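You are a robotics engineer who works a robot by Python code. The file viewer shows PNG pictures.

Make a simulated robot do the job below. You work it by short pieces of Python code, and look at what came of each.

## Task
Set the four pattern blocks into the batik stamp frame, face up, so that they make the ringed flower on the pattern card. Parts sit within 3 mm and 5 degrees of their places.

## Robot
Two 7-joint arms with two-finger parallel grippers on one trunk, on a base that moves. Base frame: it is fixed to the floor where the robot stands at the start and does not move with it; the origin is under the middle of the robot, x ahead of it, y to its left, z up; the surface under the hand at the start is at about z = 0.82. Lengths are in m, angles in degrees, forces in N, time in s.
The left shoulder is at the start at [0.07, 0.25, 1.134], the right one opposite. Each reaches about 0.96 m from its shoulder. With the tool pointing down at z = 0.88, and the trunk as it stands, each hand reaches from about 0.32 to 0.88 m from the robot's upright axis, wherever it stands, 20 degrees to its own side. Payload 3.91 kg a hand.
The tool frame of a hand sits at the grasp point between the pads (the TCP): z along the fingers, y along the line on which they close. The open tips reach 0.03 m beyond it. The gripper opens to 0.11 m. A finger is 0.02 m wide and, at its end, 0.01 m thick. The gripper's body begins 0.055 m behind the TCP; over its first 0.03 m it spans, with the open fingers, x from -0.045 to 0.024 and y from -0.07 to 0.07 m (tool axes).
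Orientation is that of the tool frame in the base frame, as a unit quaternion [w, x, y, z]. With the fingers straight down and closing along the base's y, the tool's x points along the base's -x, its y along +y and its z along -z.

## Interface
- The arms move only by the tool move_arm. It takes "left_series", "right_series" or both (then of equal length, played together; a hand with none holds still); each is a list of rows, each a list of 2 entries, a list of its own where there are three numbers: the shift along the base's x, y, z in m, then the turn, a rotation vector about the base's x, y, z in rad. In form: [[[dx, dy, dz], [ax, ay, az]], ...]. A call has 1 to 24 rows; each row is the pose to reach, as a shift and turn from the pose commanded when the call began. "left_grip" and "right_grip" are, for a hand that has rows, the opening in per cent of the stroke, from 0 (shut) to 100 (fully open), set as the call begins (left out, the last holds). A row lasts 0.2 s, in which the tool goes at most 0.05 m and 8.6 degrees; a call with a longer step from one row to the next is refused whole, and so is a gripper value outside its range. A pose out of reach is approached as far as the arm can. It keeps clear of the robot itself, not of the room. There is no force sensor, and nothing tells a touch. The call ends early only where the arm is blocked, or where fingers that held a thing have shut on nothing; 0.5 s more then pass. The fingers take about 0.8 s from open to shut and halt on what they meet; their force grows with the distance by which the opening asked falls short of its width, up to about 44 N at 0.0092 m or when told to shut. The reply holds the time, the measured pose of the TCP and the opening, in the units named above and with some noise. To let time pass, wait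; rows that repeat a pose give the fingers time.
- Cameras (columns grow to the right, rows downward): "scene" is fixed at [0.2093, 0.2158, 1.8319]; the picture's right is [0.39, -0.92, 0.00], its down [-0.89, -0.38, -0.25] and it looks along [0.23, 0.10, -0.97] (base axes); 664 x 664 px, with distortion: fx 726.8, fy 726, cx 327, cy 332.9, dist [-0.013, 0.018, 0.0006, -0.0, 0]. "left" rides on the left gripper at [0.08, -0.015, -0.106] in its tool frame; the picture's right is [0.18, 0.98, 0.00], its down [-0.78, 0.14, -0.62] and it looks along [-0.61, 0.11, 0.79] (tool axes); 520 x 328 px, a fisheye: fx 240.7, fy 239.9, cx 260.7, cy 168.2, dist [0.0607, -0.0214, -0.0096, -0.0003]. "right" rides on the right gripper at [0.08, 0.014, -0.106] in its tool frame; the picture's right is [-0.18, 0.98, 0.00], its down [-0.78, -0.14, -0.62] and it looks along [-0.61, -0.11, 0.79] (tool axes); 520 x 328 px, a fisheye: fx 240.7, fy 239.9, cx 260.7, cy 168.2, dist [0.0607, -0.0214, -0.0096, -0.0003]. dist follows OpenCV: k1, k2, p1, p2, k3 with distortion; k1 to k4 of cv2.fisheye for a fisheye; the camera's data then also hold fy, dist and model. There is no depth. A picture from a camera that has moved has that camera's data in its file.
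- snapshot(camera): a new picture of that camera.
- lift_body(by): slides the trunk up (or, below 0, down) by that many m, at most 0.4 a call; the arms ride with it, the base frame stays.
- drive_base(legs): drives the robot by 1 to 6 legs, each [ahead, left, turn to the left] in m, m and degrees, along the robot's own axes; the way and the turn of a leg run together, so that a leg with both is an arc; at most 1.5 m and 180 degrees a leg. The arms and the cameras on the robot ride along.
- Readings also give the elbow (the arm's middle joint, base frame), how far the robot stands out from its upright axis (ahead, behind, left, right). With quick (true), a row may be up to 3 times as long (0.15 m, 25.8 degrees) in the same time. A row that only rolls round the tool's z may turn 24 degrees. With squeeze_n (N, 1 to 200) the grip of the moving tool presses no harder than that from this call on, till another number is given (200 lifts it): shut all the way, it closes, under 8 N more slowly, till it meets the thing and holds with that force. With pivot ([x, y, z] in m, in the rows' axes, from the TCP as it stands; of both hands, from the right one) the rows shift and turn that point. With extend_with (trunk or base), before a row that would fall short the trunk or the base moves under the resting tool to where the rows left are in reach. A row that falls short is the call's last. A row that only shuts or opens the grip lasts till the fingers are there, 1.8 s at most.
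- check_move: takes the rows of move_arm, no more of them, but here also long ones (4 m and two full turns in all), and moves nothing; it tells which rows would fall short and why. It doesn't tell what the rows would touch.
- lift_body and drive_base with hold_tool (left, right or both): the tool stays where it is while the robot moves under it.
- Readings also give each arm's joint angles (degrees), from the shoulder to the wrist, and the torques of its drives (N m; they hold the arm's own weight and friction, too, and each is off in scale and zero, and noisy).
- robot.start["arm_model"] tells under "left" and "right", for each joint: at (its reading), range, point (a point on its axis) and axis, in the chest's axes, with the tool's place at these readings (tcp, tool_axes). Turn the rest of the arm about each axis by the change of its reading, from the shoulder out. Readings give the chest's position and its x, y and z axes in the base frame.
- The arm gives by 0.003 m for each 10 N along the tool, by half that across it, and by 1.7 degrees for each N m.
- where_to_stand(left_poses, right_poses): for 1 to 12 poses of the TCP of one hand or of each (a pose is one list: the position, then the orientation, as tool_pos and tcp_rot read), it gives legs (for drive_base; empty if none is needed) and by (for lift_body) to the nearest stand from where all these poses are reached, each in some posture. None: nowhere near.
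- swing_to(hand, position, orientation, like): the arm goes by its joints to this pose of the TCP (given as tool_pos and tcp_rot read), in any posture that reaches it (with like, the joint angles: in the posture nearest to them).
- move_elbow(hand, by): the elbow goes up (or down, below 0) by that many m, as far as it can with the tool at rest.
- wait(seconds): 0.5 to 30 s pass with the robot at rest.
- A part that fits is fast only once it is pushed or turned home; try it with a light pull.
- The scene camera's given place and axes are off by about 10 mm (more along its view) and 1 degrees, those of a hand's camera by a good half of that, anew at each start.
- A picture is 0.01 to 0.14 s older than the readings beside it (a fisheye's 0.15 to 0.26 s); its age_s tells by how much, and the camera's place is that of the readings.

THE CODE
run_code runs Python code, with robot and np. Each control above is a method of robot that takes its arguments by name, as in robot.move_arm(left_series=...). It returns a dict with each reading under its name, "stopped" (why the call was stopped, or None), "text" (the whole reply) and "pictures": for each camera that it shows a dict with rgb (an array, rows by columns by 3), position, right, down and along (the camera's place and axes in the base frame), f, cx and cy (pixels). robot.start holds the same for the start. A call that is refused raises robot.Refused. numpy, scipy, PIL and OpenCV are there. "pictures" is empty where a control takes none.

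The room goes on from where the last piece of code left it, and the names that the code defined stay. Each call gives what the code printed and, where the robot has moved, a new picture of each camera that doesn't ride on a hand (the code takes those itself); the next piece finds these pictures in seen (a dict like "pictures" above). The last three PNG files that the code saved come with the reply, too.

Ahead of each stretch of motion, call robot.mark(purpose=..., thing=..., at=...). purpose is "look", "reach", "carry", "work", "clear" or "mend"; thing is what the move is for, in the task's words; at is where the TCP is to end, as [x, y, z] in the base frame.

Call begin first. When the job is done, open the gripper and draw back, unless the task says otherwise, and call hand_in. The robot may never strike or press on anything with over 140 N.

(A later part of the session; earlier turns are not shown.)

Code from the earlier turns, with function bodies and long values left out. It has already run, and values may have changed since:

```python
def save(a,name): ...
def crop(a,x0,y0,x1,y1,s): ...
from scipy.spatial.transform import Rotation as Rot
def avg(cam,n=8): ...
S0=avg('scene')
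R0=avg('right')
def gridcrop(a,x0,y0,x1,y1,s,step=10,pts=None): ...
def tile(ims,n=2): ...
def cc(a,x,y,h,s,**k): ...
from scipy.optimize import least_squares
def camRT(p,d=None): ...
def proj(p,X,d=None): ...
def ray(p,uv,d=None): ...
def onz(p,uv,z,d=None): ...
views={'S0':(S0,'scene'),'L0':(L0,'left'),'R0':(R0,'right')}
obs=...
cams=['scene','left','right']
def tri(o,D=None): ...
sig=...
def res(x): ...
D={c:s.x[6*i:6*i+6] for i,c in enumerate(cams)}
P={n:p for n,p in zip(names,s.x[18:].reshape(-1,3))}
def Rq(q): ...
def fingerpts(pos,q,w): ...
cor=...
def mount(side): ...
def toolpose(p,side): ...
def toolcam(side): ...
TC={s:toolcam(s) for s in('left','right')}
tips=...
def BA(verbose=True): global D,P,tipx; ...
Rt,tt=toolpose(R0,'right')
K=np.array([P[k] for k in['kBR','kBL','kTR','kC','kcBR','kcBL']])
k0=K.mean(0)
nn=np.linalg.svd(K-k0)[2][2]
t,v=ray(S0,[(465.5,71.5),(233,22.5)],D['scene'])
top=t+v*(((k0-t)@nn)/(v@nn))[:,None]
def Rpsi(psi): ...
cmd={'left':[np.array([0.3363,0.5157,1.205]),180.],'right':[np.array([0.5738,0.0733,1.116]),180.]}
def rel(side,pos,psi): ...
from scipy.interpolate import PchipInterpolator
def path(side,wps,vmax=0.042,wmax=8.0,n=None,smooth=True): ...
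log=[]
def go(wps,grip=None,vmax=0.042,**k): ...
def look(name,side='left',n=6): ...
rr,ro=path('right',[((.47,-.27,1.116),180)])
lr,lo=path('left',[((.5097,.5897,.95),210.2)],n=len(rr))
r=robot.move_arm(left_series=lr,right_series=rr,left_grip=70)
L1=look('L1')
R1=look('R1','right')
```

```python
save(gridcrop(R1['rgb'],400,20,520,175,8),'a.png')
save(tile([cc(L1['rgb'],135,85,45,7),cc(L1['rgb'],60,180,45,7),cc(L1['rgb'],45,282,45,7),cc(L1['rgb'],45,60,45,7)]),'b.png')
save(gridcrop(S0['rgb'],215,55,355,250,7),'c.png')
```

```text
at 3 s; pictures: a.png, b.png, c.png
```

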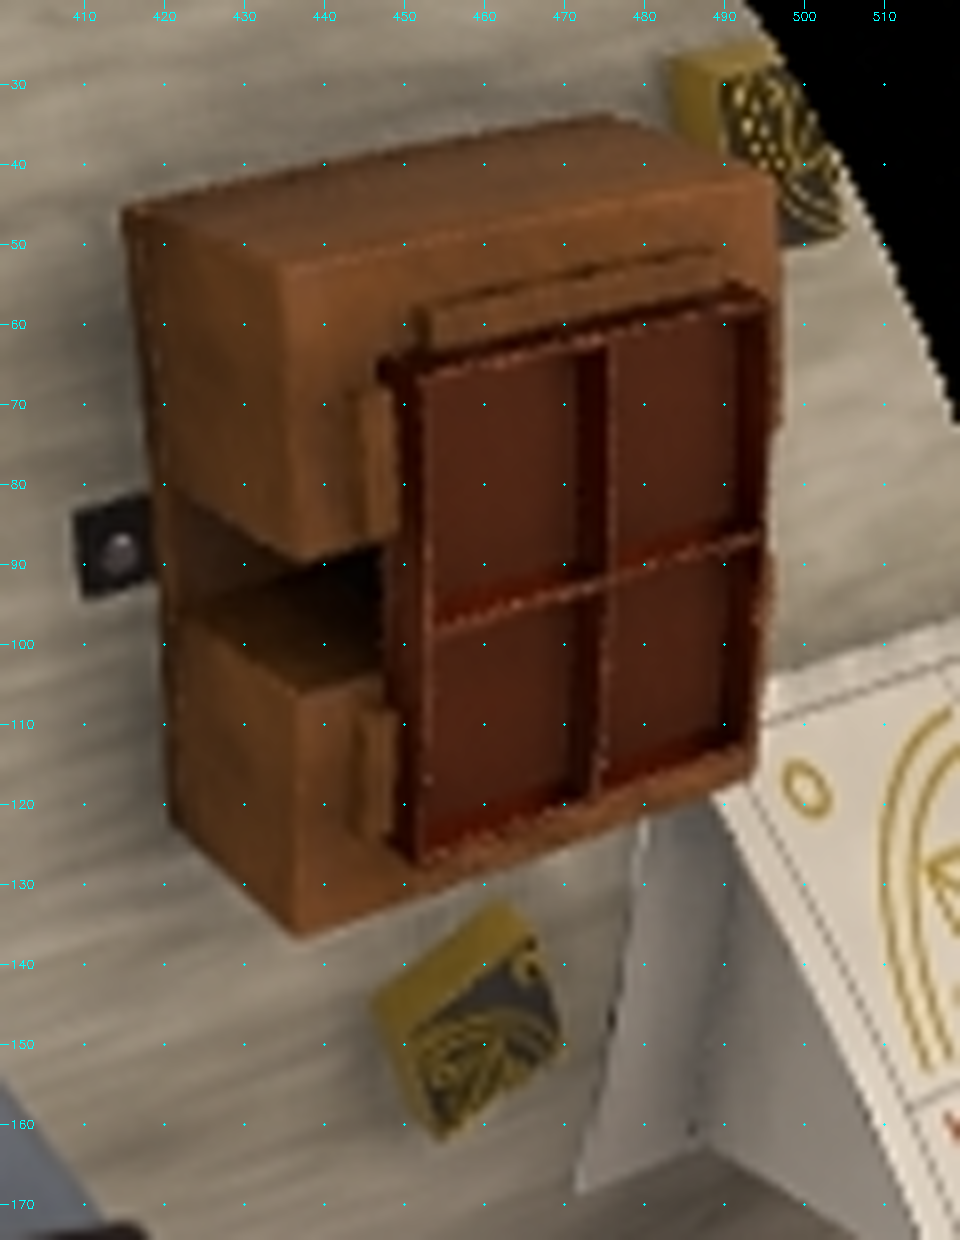

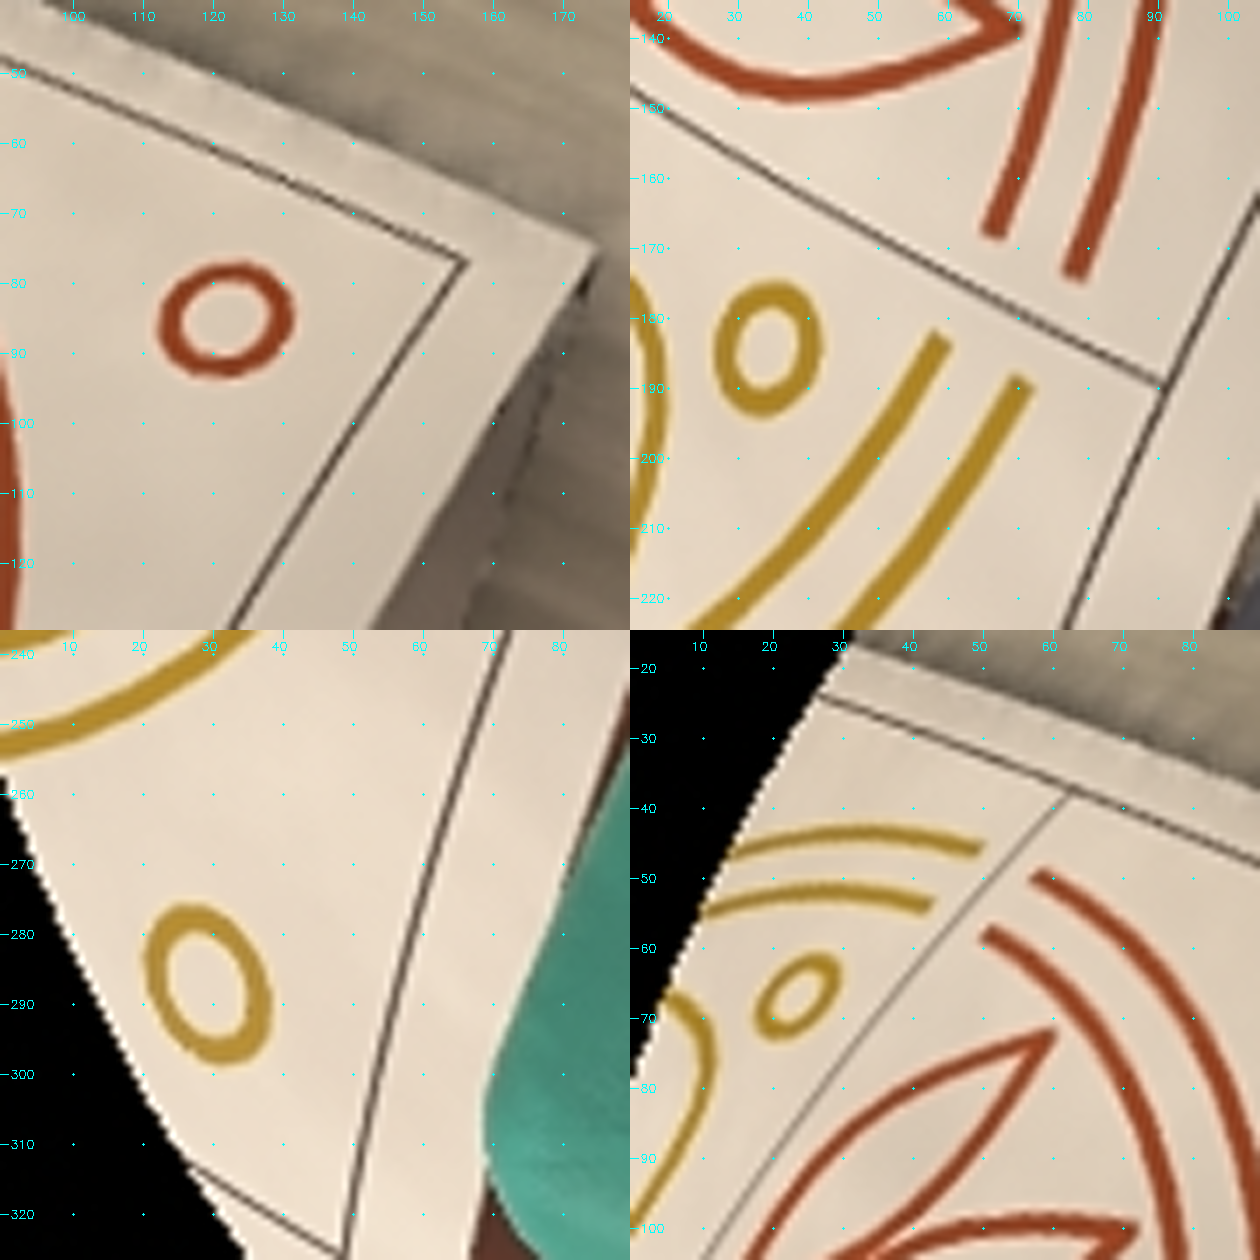

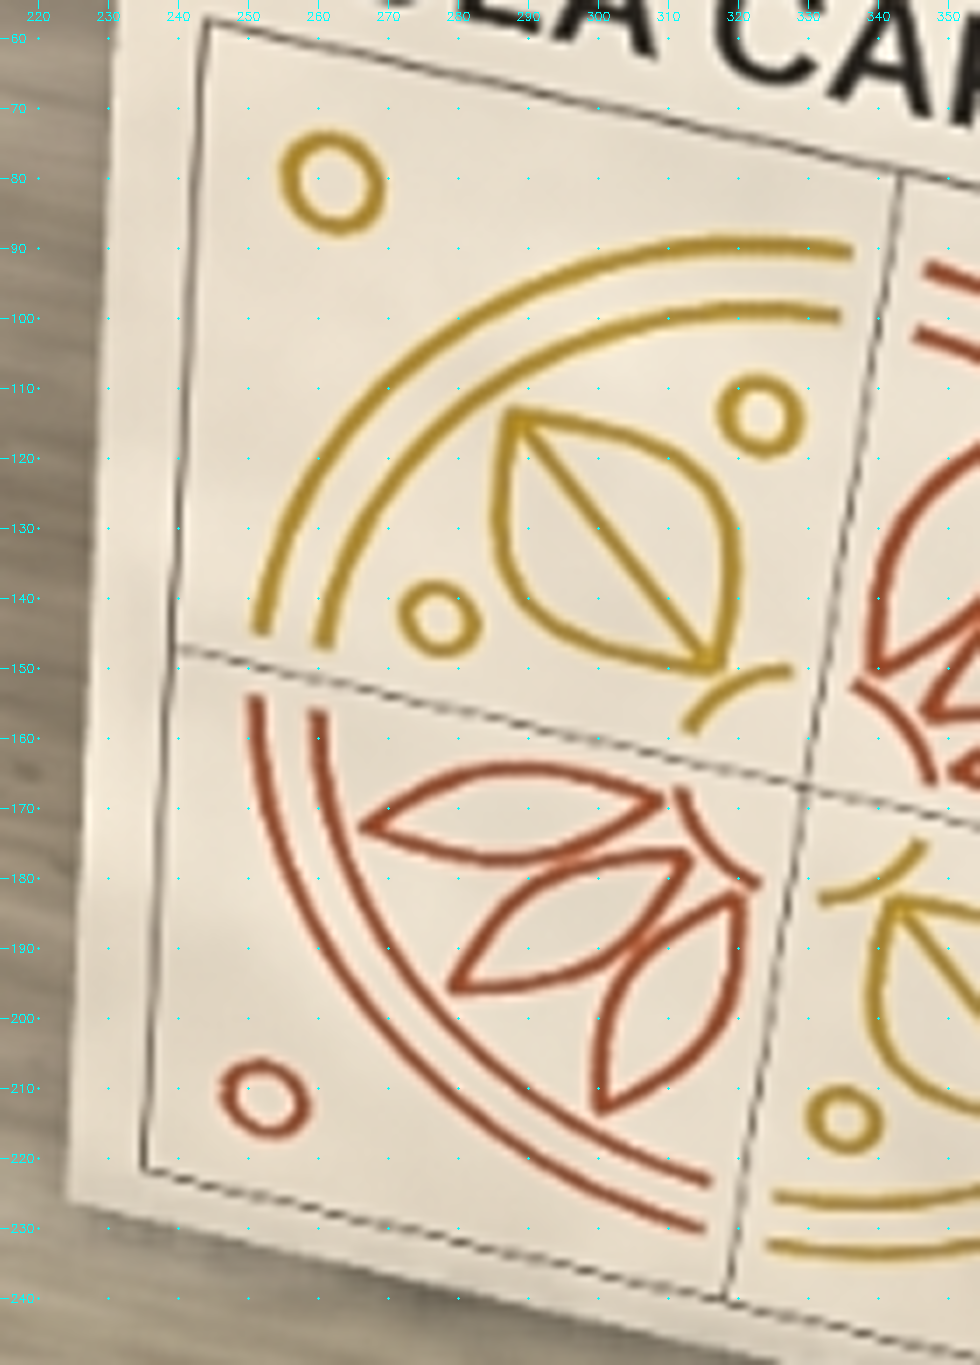

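```python
def add(v,**k):
    for n,uv in k.items(): obs.setdefault(n,{})[v]=uv
add('L1',Ar=(251.7,67.7),kBL=(121.8,85.2),kcBL=(175,74.8),kTL=(29.2,287.2),ks1=(34.3,184.4),ks2=(23.5,66.8),kfBL=(156,77),kfL=(91.2,189.8),kfB=(63.2,37.3),kfTL=(48.8,326.3))
add('S0',kTL=(262.1,80.7),ks1=(277.2,143),ks2=(335.1,214.5),kfBL=(235,221.5),kfL=(239.2,147),kfB=(318,240.2),kfTL=(244.1,57.6),kBL=(252.4,211.5),kC=(329.7,167))
add('R0',ks2=(431.8,77.9),ks1=(496.2,110),kfBL=(471.2,46.8),kfB=(425.8,55.7),kfL=(507.3,96.5))
add('R1',Fc=(475.6,92.3),Fnr=(452.3,66.8),Ffr=(452.8,127.2),Fnl=(495.5,58.2),b2=(414.6,88),kBR=(500.3,118.1),wFR=(436.5,137.3))
tips+=[('left',-.0385,1,(209,114)),('left',.0385,1,(326.3,135)),('left',.0385,-1,(317.4,158))]
VD={}
def dv(v): return D[views[v][1]]+VD.get(v,np.zeros(6))
levels=[['Ar','Br','Cr','Dr','Cs1','Cs2','Ds1','Ds2'],['Fc','Ffl','Ffr','Fnl','Fnr'],['kBR','kBL'],['kTL','kTR']]
def BA(verbose=True):
    global D,P,tipx,VD,sBA
    names=list(obs); X0=np.array([P[n] if n in P else tri(obs[n],D) for n in names])
    hv=[v for v in views if views[v][1]!='scene' and any(v in o for o in obs.values())]; m=19+6*len(hv)
    idx={v:[i for i,n in enumerate(names) if v in obs[n]] for v in views}
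    uvs={v:np.array([obs[names[i]][v] for i in idx[v]]) for v in views}
    def res(x):
        D={c:x[6*i:6*i+6] for i,c in enumerate(cams)}; X=x[m:].reshape(-1,3); r=[(x[18]-.0095)/.001]
        V=dict(zip(hv,x[19:m].reshape(-1,6)))
        for c in cams: r+=list(D[c]/sig[c])
        for v in hv: r+=list(V[v]/np.r_[[.0007]*3,[.001]*3])
        for sd in TC:
            T=[t for t in tips if t[0]==sd]
            r+=list(((proj(TC[sd],[[t[2]*x[18],t[1],.03] for t in T],D[sd])-[t[3] for t in T])/0.6).ravel())
        for lv in levels:
            z=X[[names.index(n) for n in lv],2]; r+=list((z-z.mean())/.0003)
        for v in views:
            if idx[v]: r+=list(((proj(views[v][0],X[idx[v]],D[views[v][1]]+V.get(v,0))-uvs[v])/0.35).ravel())
        return np.array(r)
    s=sBA=least_squares(res,np.r_[np.concatenate([D[c] for c in cams]),.0095,np.zeros(6*len(hv)),X0.ravel()],x_scale=0.01,loss='soft_l1',f_scale=2)
    D={c:s.x[6*i:6*i+6] for i,c in enumerate(cams)}; tipx=s.x[18]; VD=dict(zip(hv,s.x[19:m].reshape(-1,6)))
    P={n:p for n,p in zip(names,s.x[m:].reshape(-1,3))}
    print(D,tipx,s.cost,'\n',VD,'\n sd left',np.sqrt(np.diag(np.linalg.inv(s.jac.T@s.jac)))[6:12])
    if verbose:
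        print([np.round(proj(TC[sd],[sx*tipx,y,.03],D[sd])[0]-uv,1).tolist() for sd,y,sx,uv in tips])
        for n in names: print(n,P[n],{v:np.round(proj(views[v][0],P[n],dv(v))[0]-uv,1).tolist() for v,uv in obs[n].items()})
BA()
def height(v,uvtop,ztop,uvbot):
    X=onz(views[v][0],uvtop,ztop,dv(v))[0]
    hs=np.linspace(0,.09,901); e=np.linalg.norm(proj(views[v][0],X-np.outer(hs,[0,0,1]),dv(v))-uvbot,axis=1); return hs[e.argmin()],e.min()
zt=P['Ar'][2]-.002
print('block',height('L1',(304.3,67.5),zt,(301,62.5)),height('R1',(450.5,148),zt,(445.5,144.5)),height('R1',(466.5,135.5),zt,(462.5,131.8)),height('S0',(462,243),zt,(459.8,248.5)),height('L0',(141,86.7),zt,(145,84)))
print('pocket',height('R1',(475.4,62.5),P['Fc'][2],(471.7,60.8)),height('R1',(475.4,91.8),P['Fc'][2],(471.5,89.6)))
X=onz(L1,[(244.3,57.5),(304.3,67.5),(290.2,119.3),(236.3,110.6)],zt,dv('L1'));e=np.roll(X,-1,0)-X
print(X.mean(0),np.linalg.norm(e,axis=1),np.degrees(np.arctan2(e[:,1],e[:,0]))%90)
```

```text
{'scene': array([ 0.0006, -0.0072,  0.019 ,  0.0029,  0.021 , -0.0135]), 'left': array([-0.0026, -0.    , -0.0005, -0.0061, -0.0061, -0.0118]), 'right': array([-0.0014,  0.0066, -0.0074,  0.0203, -0.0034, -0.003 ])} 0.009476250044651056 47.73663896057139 
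 {'L0': array([ 0.0001,  0.0001, -0.0003, -0.0001, -0.0001, -0.0001]), 'R0': array([ 0.0011, -0.0003, -0.0008,  0.0006,  0.0008,  0.    ]), 'L1': array([-0.0009, -0.    ,  0.0001, -0.    , -0.0002,  0.0001]), 'R1': array([-0.0006, -0.0002,  0.0005, -0.0001, -0.0007, -0.0004])} 
 sd left [0.0005 0.0005 0.0005 0.0028 0.0024 0.0018]
[[0.4, -0.3], [-0.6, 0.5], [0.2, 0.3], [0.1, -0.2], [-0.1, -0.2], [-0.1, -0.4], [-0.2, 0.2], [0.2, 0.9], [0.4, 0.5], [-0.2, -0.2], [-0.1, -0.6]]
Ar [0.499  0.5609 0.8422] {'S0': [0.1, 0.1], 'L0': [0.4, -0.1], 'L1': [-0.1, 0.0]}
Br [0.4711 0.4372 0.8422] {'S0': [0.1, -0.2], 'L0': [0.1, -0.4]}
Cr [0.4577 0.2184 0.8422] {'S0': [-0.0, 0.1], 'L0': [0.0, 0.1]}
Cs1 [0.4346 0.2539 0.8421] {'S0': [-0.2, 0.1], 'L0': [-0.2, 0.2]}
Cs2 [0.4158 0.2206 0.8422] {'S0': [0.0, 0.1], 'L0': [0.1, 0.1]}
Dr [0.6803 0.1753 0.8422] {'S0': [-0.0, -0.1], 'R0': [-0.1, -0.1]}
Ds1 [0.7205 0.1873 0.8422] {'S0': [0.1, -0.1], 'R0': [0.1, -0.1]}
Ds2 [0.7138 0.1498 0.8421] {'S0': [0.1, 0.1], 'R0': [0.2, -0.0]}
Fc [0.5325 0.1085 0.8972] {'S0': [0.1, -0.7], 'L0': [-0.0, -0.1], 'R0': [-0.1, -0.2], 'R1': [0.1, -0.4]}
Ffl [0.5789 0.1773 0.8971] {'S0': [0.7, -0.1], 'L0': [-0.0, -0.0], 'R0': [0.5, -0.3]}
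Ffr [0.6024 0.0622 0.8974] {'S0': [-0.2, 0.5], 'L0': [-0.0, 0.3], 'R0': [0.4, 0.3], 'R1': [-1.1, -0.1]}
Fnl [0.4633 0.1551 0.8972] {'S0': [0.0, -0.5], 'L0': [-0.2, -0.1], 'R1': [-0.1, -0.6]}
Fnr [0.4865 0.0391 0.8971] {'S0': [-0.1, -0.0], 'L0': [-0.2, -0.7], 'R0': [-0.2, 0.1], 'R1': [0.2, 0.3]}
b1 [0.5128 0.2039 0.8225] {'S0': [-0.0, 0.2], 'L0': [0.1, 0.5], 'R0': [-0.0, -0.0]}
b2 [0.5519 0.013  0.8219] {'S0': [-0.3, 0.4], 'R0': [-0.1, 0.2], 'R1': [0.0, 0.6]}
kBR [0.6204 0.2742 0.8534] {'S0': [-0.1, 0.1], 'R0': [-0.1, -0.0], 'R1': [0.0, 0.3]}
kBL [0.584  0.4701 0.8534] {'S0': [0.0, -0.0], 'R0': [0.1, 0.2], 'L0': [-0.2, 0.2], 'L1': [0.1, -0.1]}
kTR [0.7184 0.2934 1.0262] {'S0': [-0.0, 0.1], 'R0': [0.0, 0.2]}
kC [0.6512 0.3815 0.9397] {'S0': [-0.0, 0.1], 'R0': [0.0, 0.1]}
kcBR [0.6087 0.2303 0.8241] {'S0': [0.0, -0.2], 'R0': [-0.1, -0.2]}
kcBL [0.5587 0.5064 0.8205] {'S0': [0.1, -0.0], 'R0': [0.0, -0.1], 'L0': [-0.1, -0.2], 'L1': [0.0, 0.1]}
wFR [0.6321 0.0429 0.881 ] {'S0': [0.1, -0.2], 'R0': [0.1, -0.1], 'L0': [-0.1, -0.2], 'R1': [0.0, -0.1]}
wFL [0.5993 0.2081 0.8798] {'S0': [0.3, 0.1], 'R0': [0.1, -0.2], 'L0': [0.4, 0.3]}
wNLb [0.434  0.1747 0.8174] {'S0': [0.0, -0.0], 'L0': [-0.0, -0.0]}
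kTL [0.6823 0.4886 1.0263] {'L1': [0.1, 0.0], 'S0': [0.1, 0.1]}
ks1 [0.6467 0.4552 0.956 ] {'L1': [0.0, 0.0], 'S0': [-0.0, 0.1], 'R0': [0.0, 0.1]}
ks2 [0.6182 0.3568 0.8767] {'L1': [0.0, -0.0], 'S0': [0.1, 0.1], 'R0': [0.1, 0.1]}
kfBL [0.5675 0.4922 0.8314] {'L1': [0.0, -0.0], 'S0': [-0.0, 0.1], 'R0': [0.0, 0.2]}
kfL [0.6286 0.5034 0.9399] {'L1': [-0.0, 0.1], 'S0': [-0.1, -0.0], 'R0': [-0.2, -0.1]}
kfB [0.5895 0.3703 0.8329] {'L1': [-0.1, 0.0], 'S0': [-0.3, 0.0], 'R0': [-0.3, 0.0]}
kfTL [0.6898 0.5151 1.0478] {'L1': [-0.1, -0.1], 'S0': [-0.2, -0.2]}
block (np.float64(0.0202), np.float64(0.2703736548873309)) (np.float64(0.018699999999999998), np.float64(1.057412321004865)) (np.float64(0.0169), np.float64(0.13104624925008332)) (np.float64(0.0203), np.float64(0.6869554227940696)) (np.float64(0.019799999999999998), np.float64(0.4271102330523704))
pocket (np.float64(0.010299999999999998), np.float64(0.007415306026803367)) (np.float64(0.0115), np.float64(0.17018355082201433))
[0.5053 0.587  0.8402] [0.0546 0.0545 0.0545 0.0536] [31.7196 30.2889 30.8026 30.3548]
at 3 s; pictures: none, as the robot has not moved
```

```python
r=go([((.5056,.5896,.90),210.6),((.5052,.5896,.8614),210.7)],vmax=.03)
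L2=look('L2')
save(gridcrop(L2['rgb'],180,70,360,210,7),'a.png')
```

```text
5 rows; stopped: None | cmd [array([0.5052, 0.5896, 0.8614]), np.float64(210.7)] | meas [0.5047, 0.5879, 0.864] [-0.001, -0.265, 0.964, 0.001] 0.0771 [-39.5, 111.7, 10.9, 94.2, 106.7, -59.5, 39.9] [15.23, 17.32, 7.06, -0.86, -0.22, -0.09, 0.14] [0.1816, 0.619, 1.2401]
L2 tool [0.5047 0.5884 0.8635] psi 210.67169409015384 z axis [-0.0022  0.     -1.    ]
at 5 s; pictures: scene, a.png
```

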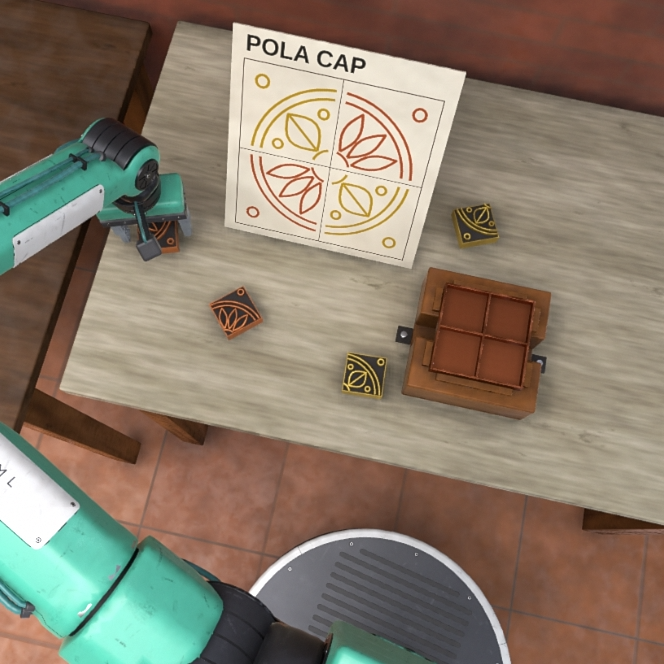

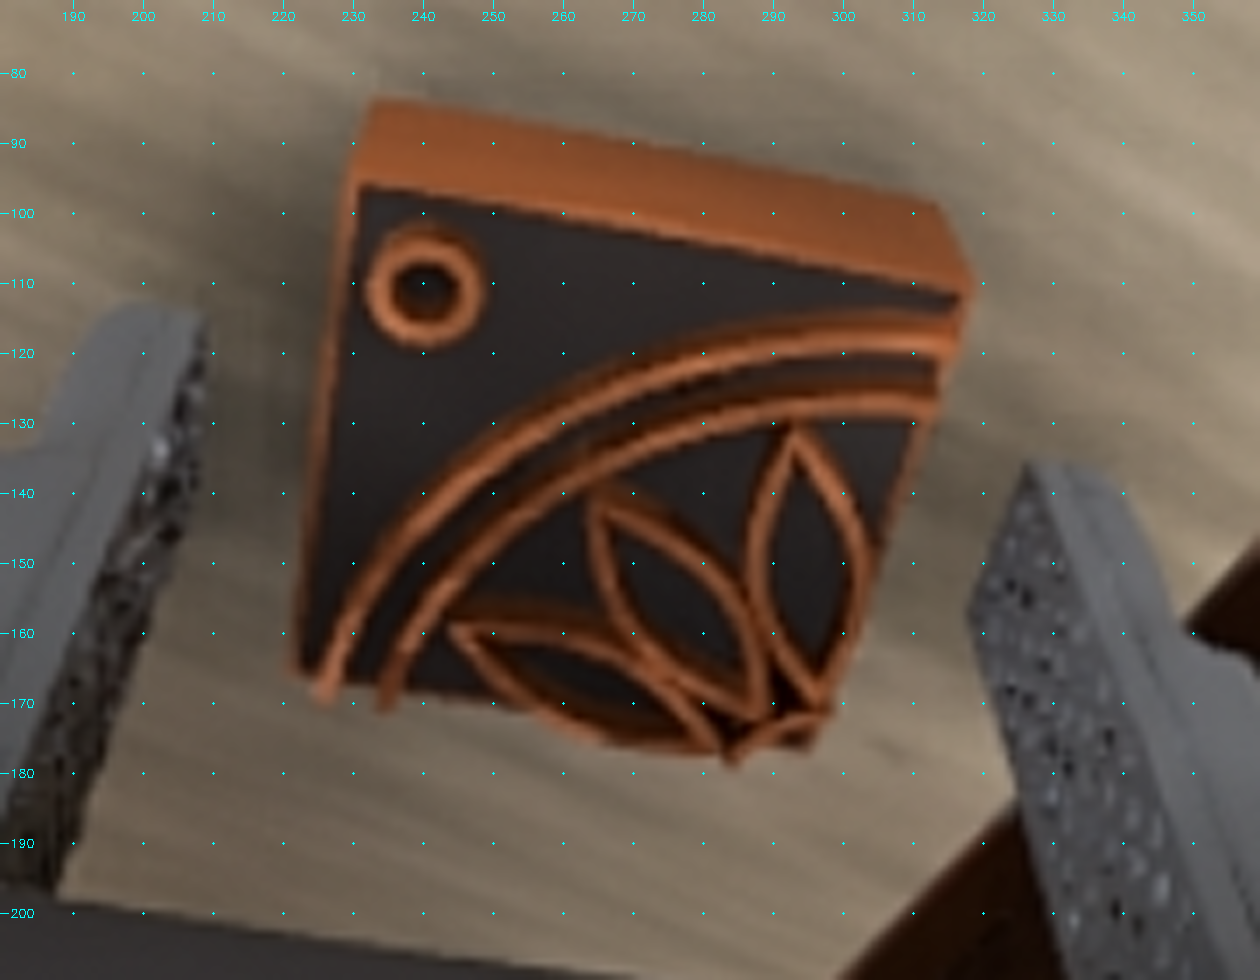

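```python
from scipy.ndimage import map_coordinates, gaussian_filter1d
def chan(rgb,kind):
    a=rgb.astype(float)
    if kind=='B': return a[...,2]
    if kind=='R': return a[...,0]
    if kind=='RB': return a[...,0]-a[...,2]
    return a@[.299,.587,.114]
def findedge(img,uv,nrm,rng,mode):
    # mode +1: rising along nrm, -1: falling, 'ridge': bright line
    s=np.arange(-rng-1,rng+1.001,.1)
    pts=uv[:,None,:]+s[None,:,None]*nrm[:,None,:]
    pr=map_coordinates(img,[pts[...,1],pts[...,0]],order=3,mode='nearest')
    g=-gaussian_filter1d(pr,7,axis=1,order=2,mode='nearest')*100 if mode=='ridge' else mode*gaussian_filter1d(pr,4,axis=1,order=1,mode='nearest')*10
    g=g[:,10:-10]; s=s[10:-10]; i=g.argmax(1)
    ok=(i>0)&(i<len(s)-1)&(uv[:,0]>3)&(uv[:,1]>3)&(uv[:,0]<img.shape[1]-4)&(uv[:,1]<img.shape[0]-4)
    return uv+s[i][:,None]*nrm,g.max(1)*ok
def edgemeas(p,d,X,T,N,img,rng,mode):
    uv=proj(p,X,d); t=proj(p,X+T*1e-4,d)-uv; t/=np.linalg.norm(t,axis=1)[:,None]
    n=np.c_[-t[:,1],t[:,0]]; n*=np.sign(((proj(p,X+N*1e-4,d)-uv)*n).sum(1))[:,None]
    q,g=findedge(img,uv,n,rng,mode); return q,n,g
# block axes: x toward the camera, z up; origin at the centre of the body's top
def blockedges(w,h,m):
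    a=w/2; b=a-m; s=np.linspace(-.88,.88,20)[:,None]; E=[]
    X,Y,Z=np.eye(3)
    E.append((a*X-h*Z+s*a*Y,Y,X,'B',1))
    E.append((a*Y+s*a*X,X,Y,'B',1)); E.append((-a*Y+s*a*X,X,-Y,'B',1))
    E.append((-a*X+s*a*Y,Y,-X,'B',1))
    E.append((b*X+s*b*Y,Y,X,'R',1)); E.append((b*Y+s*b*X,X,Y,'R',1)); E.append((-b*Y+s*b*X,X,-Y,'R',1))
    t=np.linspace(.2,.8,5)[:,None]
    E.append((a*X+a*Y-t*h*Z,Z,Y,'B',1)); E.append((a*X-a*Y-t*h*Z,Z,-Y,'B',1))
    return E
def Rb(x): return Rot.from_euler('ZYX',[x[3],x[7],x[8]],degrees=True).as_matrix()
def fitblock(vs,x0,sd,show=None):
    # x: cx,cy,ztop,yaw,w,h,margin,pitch,roll
    x0=np.array(x0,float); x=x0.copy(); sd=np.array(sd)
    for rng in (5,2.5,1.5,1.2):
        M=[]
        for v in vs:
            p=views[v][0]; R_=Rb(x)
            for j,(Xl,T,N,k,mo) in enumerate(blockedges(*x[4:7])):
                q,n,g=edgemeas(p,dv(v),Xl@R_.T+x[:3],R_@T,R_@N,chan(p['rgb'],k),rng,mo); M.append((v,j,q,n,g>4))
        def res(x):
            E=blockedges(*x[4:7]); R_=Rb(x)
            return np.concatenate([((proj(views[v][0],E[j][0]@R_.T+x[:3],dv(v))-q)*n).sum(1)[ok] for v,j,q,n,ok in M])
        fs=rng/5
        def rr(x):
            e=res(x); return np.r_[np.sign(e)*fs*np.sqrt(np.log1p((e/fs)**2))/.4,(x-x0)/sd]
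        x=least_squares(rr,x,x_scale=[.001,.001,.001,1,.001,.001,.001,1,1]).x
    e=res(x); print('block',vs,x,'med',np.median(np.abs(e)).round(2),len(e))
    if show:
        pts=np.vstack([q[ok] for v,j,q,n,ok in M if v==vs[-1]]); c=pts.mean(0).astype(int)
        save(gridcrop(views[vs[-1]][0]['rgb'],c[0]-80,max(0,c[1]-60),c[0]+80,c[1]+70,7,pts=pts),show)
    return x
def truetool(v):
    p=views[v][0]; Rm,t=camRT(p,VD.get(v,np.zeros(6))); Rc,tc=mount('left'); Rt=Rm@Rc.T; return Rt,t-Rt@tc
def intool(v,x):
    Rt,tt=truetool(v); o=(x[:3]-tt)@Rt; a=(x[3]-np.degrees(np.arctan2(Rt[1,0],Rt[0,0]))+180)%360-180
    print('in tool',o,'yaw',round(a,2),'grip depth',round(.03-o[2],4)); return o,a
xa=fitblock(['L1','L2'],[.5053,.587,.840,210.7,.054,.02,.001,0,0],[.01,.01,.01,5,.002,.003,.001,.01,.01],'a.png');intool('L2',xa)
xa2=fitblock(['L2'],np.r_[xa[:4],.054,xa[5:]],[.01,.01,.01,5,.00001,.003,.001,3,3]);intool('L2',xa2)
xa1=fitblock(['L1'],np.r_[xa[:4],.054,xa[5:]],[.01,.01,.01,5,.00001,.003,.001,3,3])
save(gridcrop(L2['rgb'],0,40,200,328,4,step=20,pts=proj(L2,[P[k] for k in P if k[0]=='k'],D['left'])),'b.png')
```

```text
block ['L1', 'L2'] [  0.5058   0.589    0.8353 210.4904   0.0552   0.0193   0.0013  -0.0001  -0.0001] med 0.2 227
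in tool [-0.0013 -0.0001  0.0281] yaw -0.18 grip depth 0.0019
block ['L2'] [  0.5044   0.5878   0.8384 210.5626   0.054    0.0189   0.0012  -0.0522  -0.2117] med 0.18 116
in tool [ 0.0005 -0.0004  0.0251] yaw -0.11 grip depth 0.0049
block ['L1'] [  0.5083   0.5896   0.8303 209.8734   0.054    0.0031  -0.0002   1.677    0.8958] med 0.23 137
at 5 s; pictures: a.png, b.png
```

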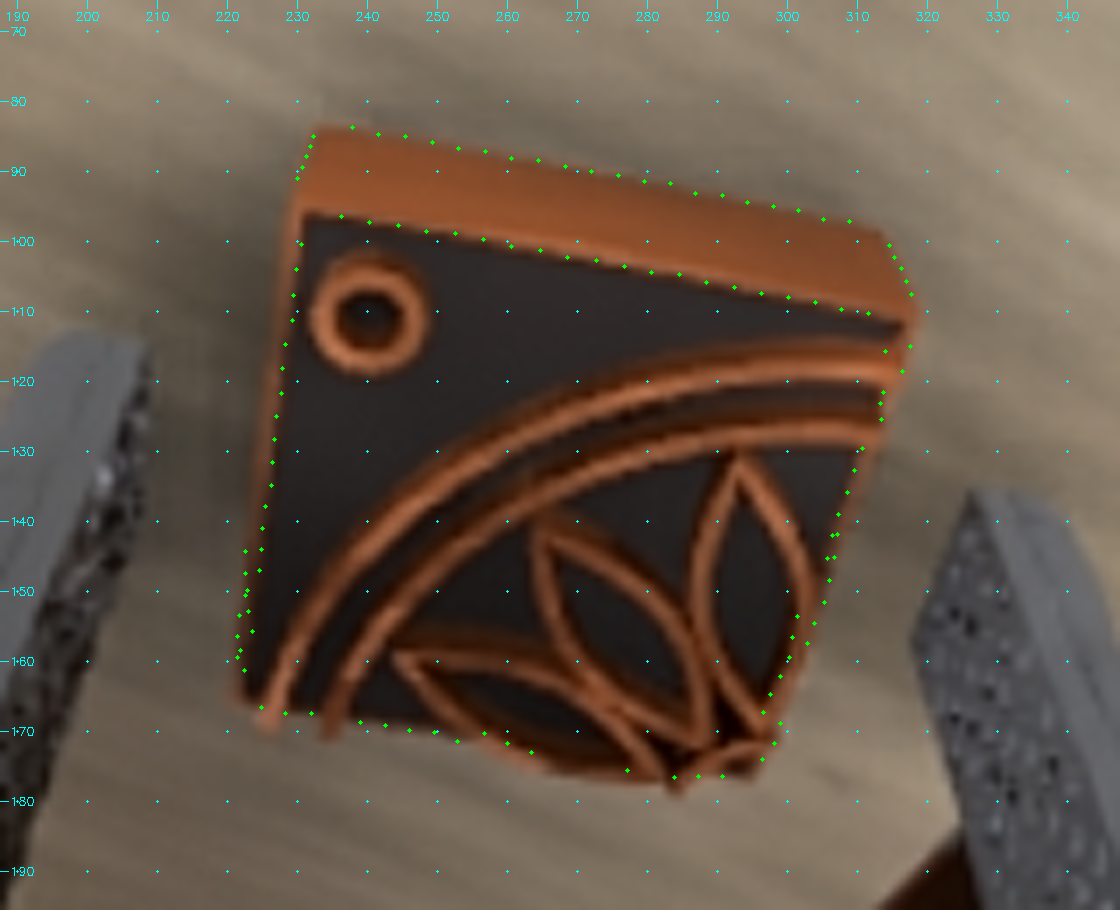

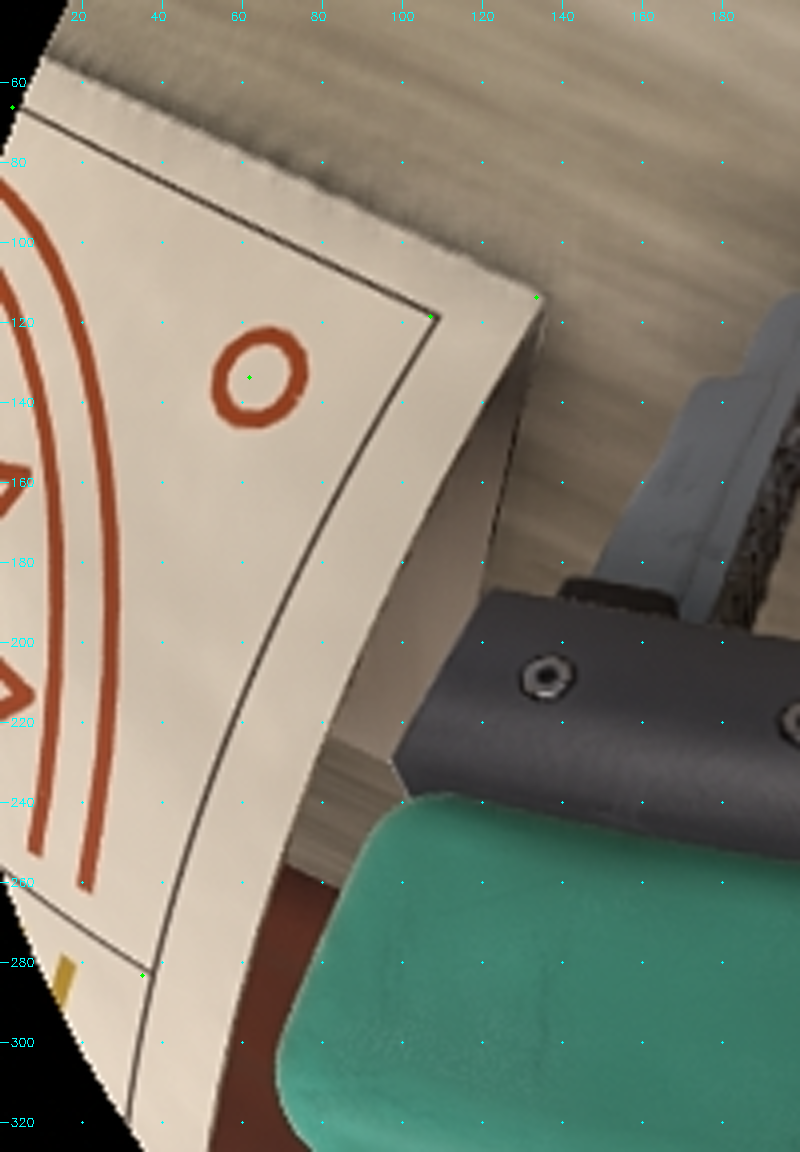

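```python
add('L2',kBL=(64.4,133.7),kfBL=(109.3,118.5),kcBL=(135.8,113.2),kfL=(37.8,282.5),Ar=(240.3,111.3))
BA(False); print(P['Ar'],P['kcBL'],P['Fc'])
for n in['kBL','kfBL','kcBL','kfL','Ar']: print(n,{v:np.round(proj(views[v][0],P[n],dv(v))[0]-uv,1).tolist() for v,uv in obs[n].items()})
xa=fitblock(['L1','L2'],[.5053,.587,.838,210.6,.054,.019,.0012,0,0],[.01,.01,.01,5,.002,.001,.0003,.01,.01],'a.png');intool('L2',xa)
xa2=fitblock(['L2'],np.r_[xa[:4],.054,xa[5:]],[.01,.01,.01,5,.00001,.001,.0003,3,3]);intool('L2',xa2)
xa1=fitblock(['L1'],np.r_[xa[:4],.054,xa[5:]],[.01,.01,.01,5,.00001,.0001,.0003,.1,.1],'b.png')
```

```text
{'scene': array([ 0.0005, -0.008 ,  0.0184,  0.0019,  0.0207, -0.0135]), 'left': array([-0.0027,  0.    , -0.0005, -0.0058, -0.0053, -0.0117]), 'right': array([-0.0013,  0.0067, -0.0073,  0.0211, -0.0041, -0.0033])} 0.009475745759723894 50.06687341464534 
 {'L0': array([ 0.0003, -0.    , -0.0004,  0.    , -0.    , -0.0001]), 'R0': array([ 0.0012, -0.0003, -0.0007,  0.0006,  0.0009,  0.    ]), 'L1': array([-0.0004, -0.0001,  0.0007,  0.    ,  0.    ,  0.0001]), 'R1': array([-0.0006, -0.0002,  0.0005, -0.0001, -0.0007, -0.0004]), 'L2': array([-0.0006,  0.0001, -0.0006, -0.0002, -0.0003,  0.    ])} 
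 sd left [0.0004 0.0004 0.0005 0.0025 0.0022 0.0018]
[0.4989 0.5616 0.8416] [0.5586 0.5069 0.8194] [0.5325 0.1086 0.8965]
kBL {'S0': [0.0, -0.1], 'R0': [0.1, 0.2], 'L0': [-0.1, 0.2], 'L1': [0.2, -0.0], 'L2': [-0.1, -0.1]}
kfBL {'L1': [-0.1, -0.0], 'S0': [-0.0, 0.1], 'R0': [0.1, 0.2], 'L2': [0.1, -0.0]}
kcBL {'S0': [0.1, 0.1], 'R0': [-0.0, -0.2], 'L0': [-0.1, -0.2], 'L1': [-0.0, -0.0], 'L2': [0.0, 0.2]}
kfL {'L1': [0.1, -0.0], 'S0': [-0.0, -0.1], 'R0': [-0.2, -0.1], 'L2': [-0.1, 0.1]}
Ar {'S0': [-0.0, 0.2], 'L0': [0.5, -0.1], 'L1': [-0.1, 0.1], 'L2': [-0.1, -0.0]}
block ['L1', 'L2'] [  0.506    0.5884   0.8361 210.5272   0.0551   0.0194   0.0012  -0.0002  -0.0001] med 0.2 253
in tool [-0.0012 -0.      0.0279] yaw -0.13 grip depth 0.0021
block ['L2'] [  0.5047   0.5872   0.8389 210.638    0.054    0.019    0.0012  -0.0317  -0.3513] med 0.18 115
in tool [ 0.0005 -0.0004  0.0251] yaw -0.02 grip depth 0.0049
block ['L1'] [  0.5053   0.5876   0.8384 210.4459   0.054    0.0194   0.0011  -0.0193  -0.0012] med 0.25 135
at 5 s; pictures: a.png, b.png
```

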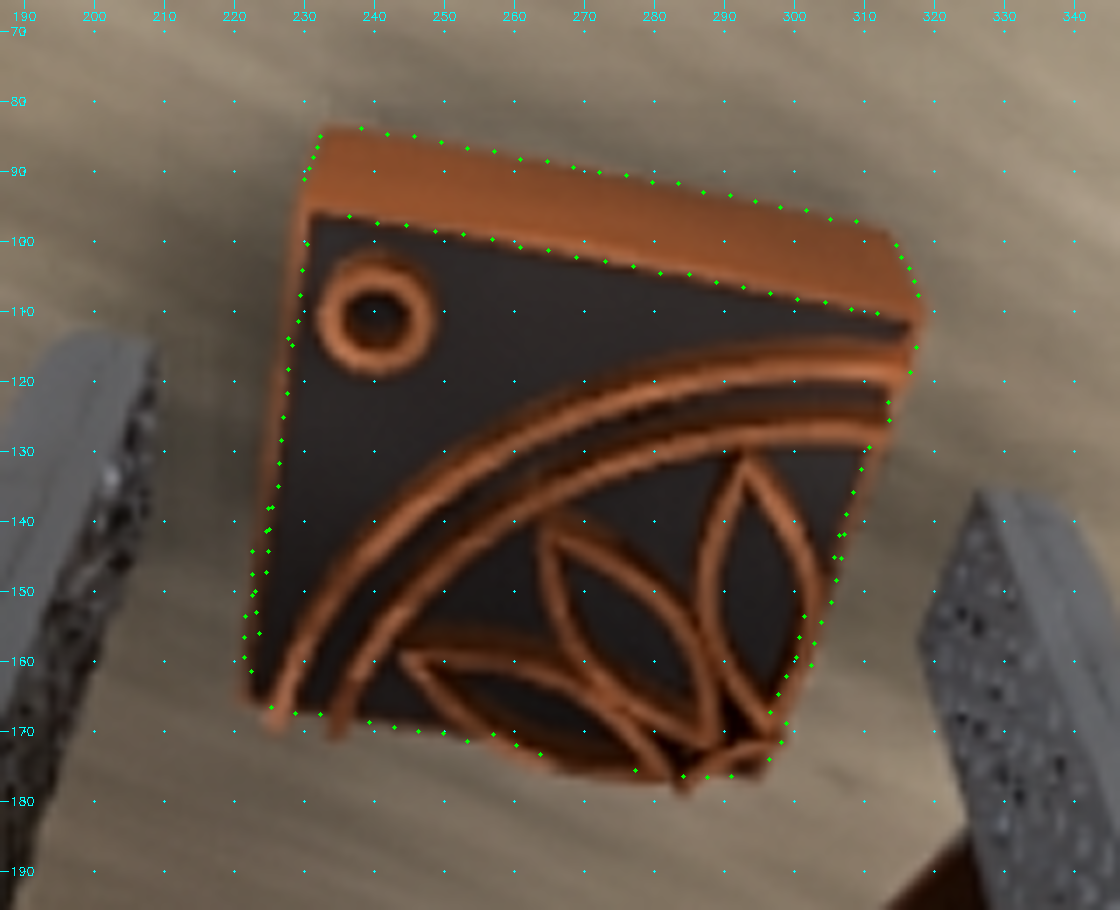

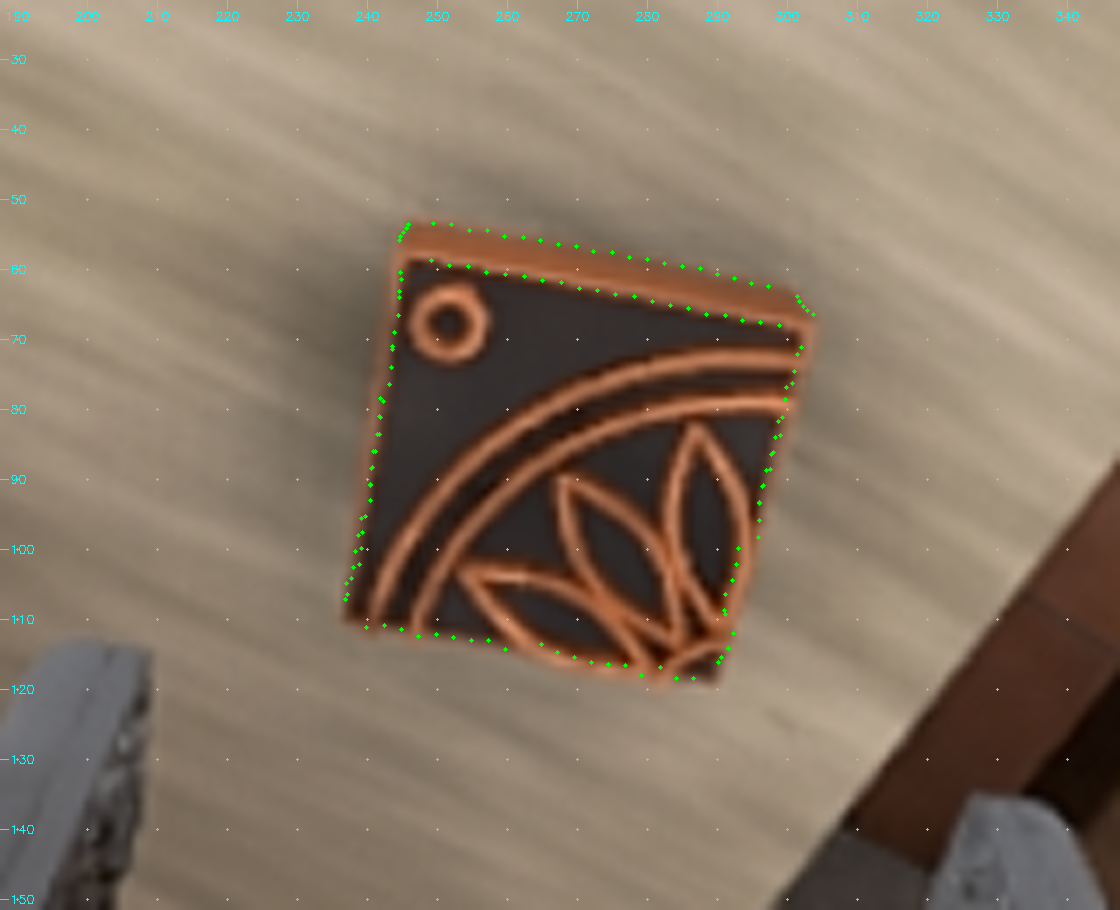

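```python
r=go([(cmd['left'][0]+[0,0,-.0033],210.7)],grip=0,squeeze_n=30)
print(r['text'])
L3=look('L3')
save(gridcrop(L3['rgb'],180,70,360,210,7),'a.png')
x3=fitblock(['L3'],np.r_[xa2[:4],.054,xa[5:]],[.01,.01,.01,5,.00001,.001,.0003,3,3]);intool('L3',x3)
```

```text
1 rows; stopped: None | cmd [array([0.5052, 0.5896, 0.8581]), np.float64(210.7)] | meas [0.5037, 0.5888, 0.86] [-0.003, -0.264, 0.964, 0.001] 0.0545 [-40.0, 111.7, 11.0, 94.1, 106.8, -59.2, 39.7] [15.8, 17.65, 7.45, -1.47, -0.06, -0.25, 0.07] [0.1837, 0.6183, 1.2376]
time_s: 5.7
left_tool_pos: [0.5037, 0.5888, 0.86]
left_tcp_rot: [-0.003, -0.264, 0.964, 0.001]
left_grip_width: 0.0545
left_joint angles: [-40.0, 111.7, 11.0, 94.1, 106.8, -59.2, 39.7]
left_joint torques: [15.8, 17.65, 7.45, -1.47, -0.06, -0.25, 0.07]
left_elbow: [0.1837, 0.6183, 1.2376]
right_tool_pos: [0.4677, -0.2713, 1.1167]
right_tcp_rot: [0.0, 0.0, 1.0, 0.0]
right_grip_width: 0.1099
right_joint angles: [106.2, 58.2, -80.6, 118.1, -71.1, 106.0, -116.7]
right_joint torques: [16.03, -3.77, 5.55, -3.96, 0.06, -0.05, 0.16]
right_elbow: [0.286, -0.5766, 1.2002]
left joints allow a turn about the tool's z of: [210.0, -160.0]
trunk travel left (down, up): [-0.569, 0.371]
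robot x, y, heading: [-0.0034, 0.0032, -0.1]
stands out: [0.556, 0.29, 0.694, 0.653]
chest position: [0.0043, 0.0005, 1.1336]
chest axes: [[1.0, 0.0, -0.0032], [0.0, 1.0, -0.0007], [0.0032, 0.0007, 1.0]]
L3 tool [0.5028 0.5877 0.8593] psi 210.5261392679693 z axis [-0.0062 -0.0004 -1.    ]
block ['L3'] [  0.5035   0.5876   0.8396 210.6061   0.054    0.0189   0.0012  -0.1057  -0.5476] med 0.19 112
in tool [-0.0006 -0.0005  0.0197] yaw 0.08 grip depth 0.0103
at 6 s; pictures: scene, a.png
```

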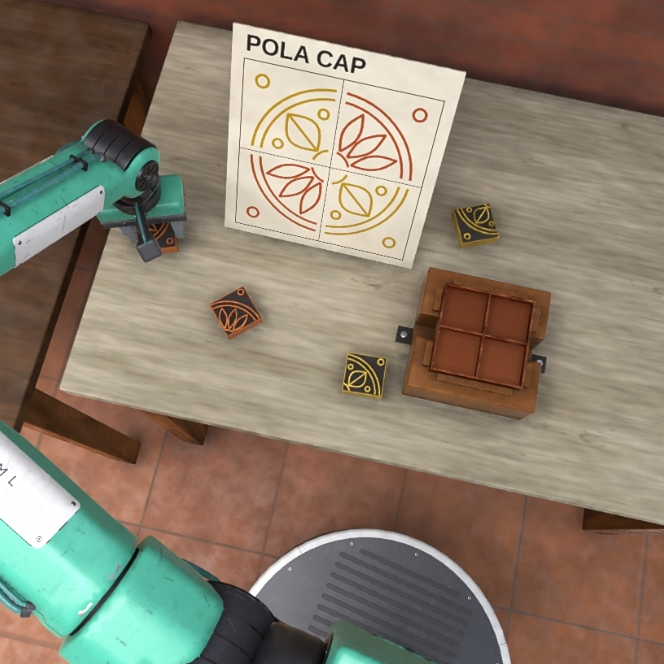

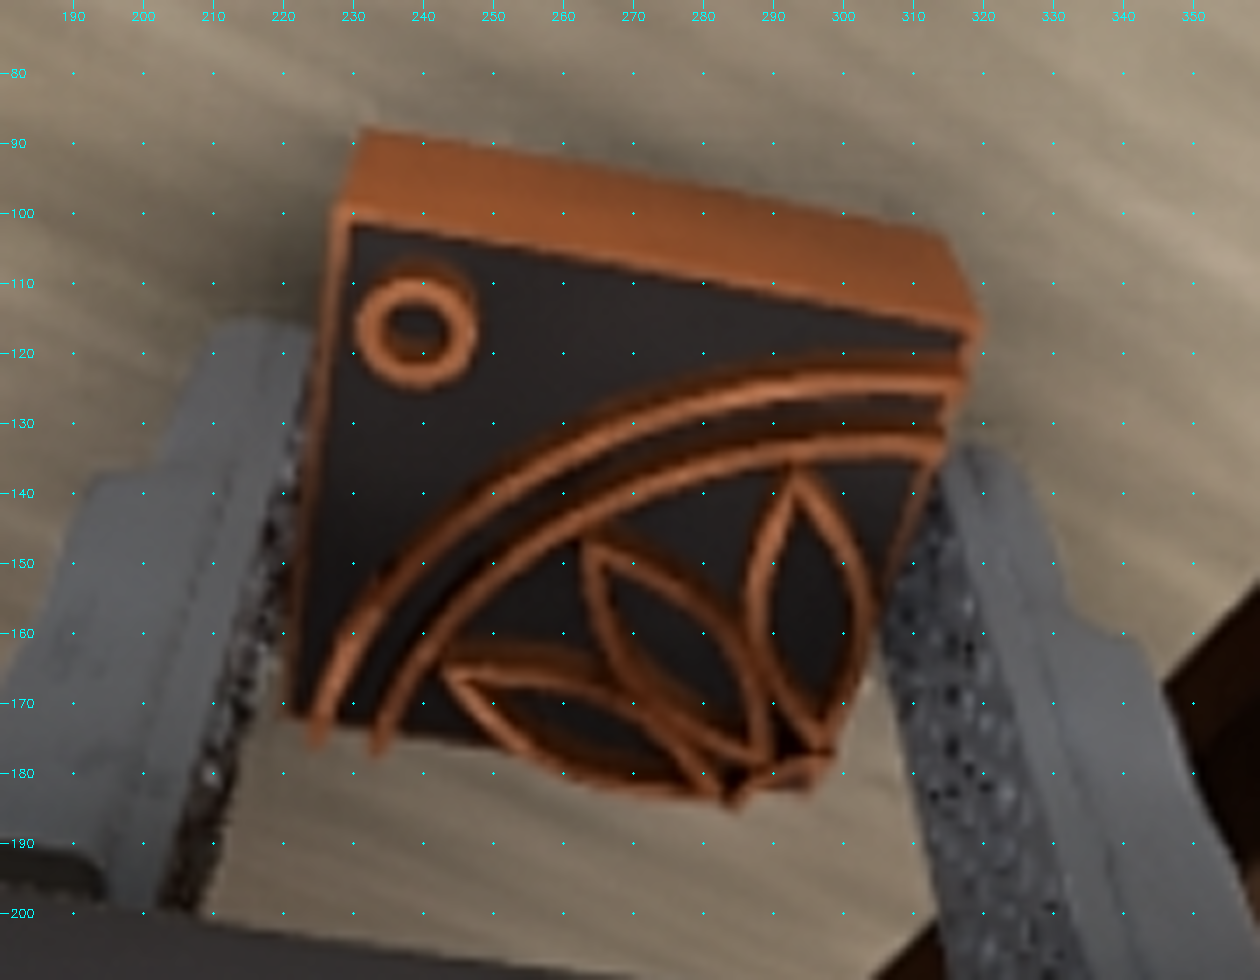

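```python
F=np.array([.5325,.1086,.8965,11.1,.059])
def pocket(F,su,sv):
    a=np.radians(F[3]); return F[:3]+F[4]/2*(su*np.array([np.cos(a),np.sin(a),0])+sv*np.array([-np.sin(a),np.cos(a),0]))
pk=pocket(F,-1,1)
robot.mark(purpose='carry',thing='copper pattern block to the near-left pocket of the stamp frame',at=[pk[0],pk[1],.928])
r=go([((.503,.585,.91),208),((.485,.40,.985),160),((.493,.18,.985),108),((pk[0],pk[1],.958),101.1)])
L4=look('L4')
save(gridcrop(L4['rgb'],0,0,520,328,2,step=50),'a.png')
save(gridcrop(L4['rgb'],130,50,350,220,6,pts=proj(L4,[P[k] for k in P],D['left'])),'b.png')
```

```text
17 rows; stopped: stopped in row 6 (left hand): the held thing left the tool; the commanded pose is now the measured one | cmd [array([0.4979, 0.1319, 0.958 ]), np.float64(101.1)] | meas [0.4879, 0.4897, 0.9728] [0.001, -0.02, 1.0, -0.001] 0.0132 [-23.5, 114.0, 12.2, 109.2, 107.3, -70.8, 26.0] [12.99, 19.11, 8.22, -1.55, -0.05, -0.23, 0.06] [0.1543, 0.6143, 1.2808]
time_s: 7.5
left_tool_pos: [0.4879, 0.4897, 0.9728]
left_tcp_rot: [0.001, -0.02, 1.0, -0.001]
left_grip_width: 0.0132
left_joint angles: [-23.5, 114.0, 12.2, 109.2, 107.3, -70.8, 26.0]
left_joint torques: [12.99, 19.11, 8.22, -1.55, -0.05, -0.23, 0.06]
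left_elbow: [0.1543, 0.6143, 1.2808]
right_tool_pos: [0.4676, -0.2712, 1.1167]
right_tcp_rot: [0.0, 0.0, 1.0, 0.0]
right_grip_width: 0.1099
right_joint angles: [106.1, 58.2, -80.6, 118.1, -71.1, 106.0, -116.7]
right_joint torques: [16.56, -3.02, 5.86, -3.89, -0.03, -0.03, 0.19]
right_elbow: [0.2867, -0.5774, 1.2009]
left joints allow a turn about the tool's z of: [200.0, -170.0]
trunk travel left (down, up): [-0.569, 0.371]
robot x, y, heading: [-0.0034, 0.0032, -0.1]
stands out: [0.54, 0.29, 0.697, 0.653]
chest position: [0.0041, 0.0005, 1.1339]
chest axes: [[1.0, 0.0001, -0.003], [-0.0001, 1.0, -0.0007], [0.003, 0.0007, 1.0]]
stopped in row 6 (left hand): the held thing left the tool; the commanded pose is now the measured one
L4 tool [0.4884 0.4898 0.9713] psi 182.29814199271001 z axis [-0.0014 -0.0014 -1.    ]
at 8 s; pictures: scene, a.png, b.png
```

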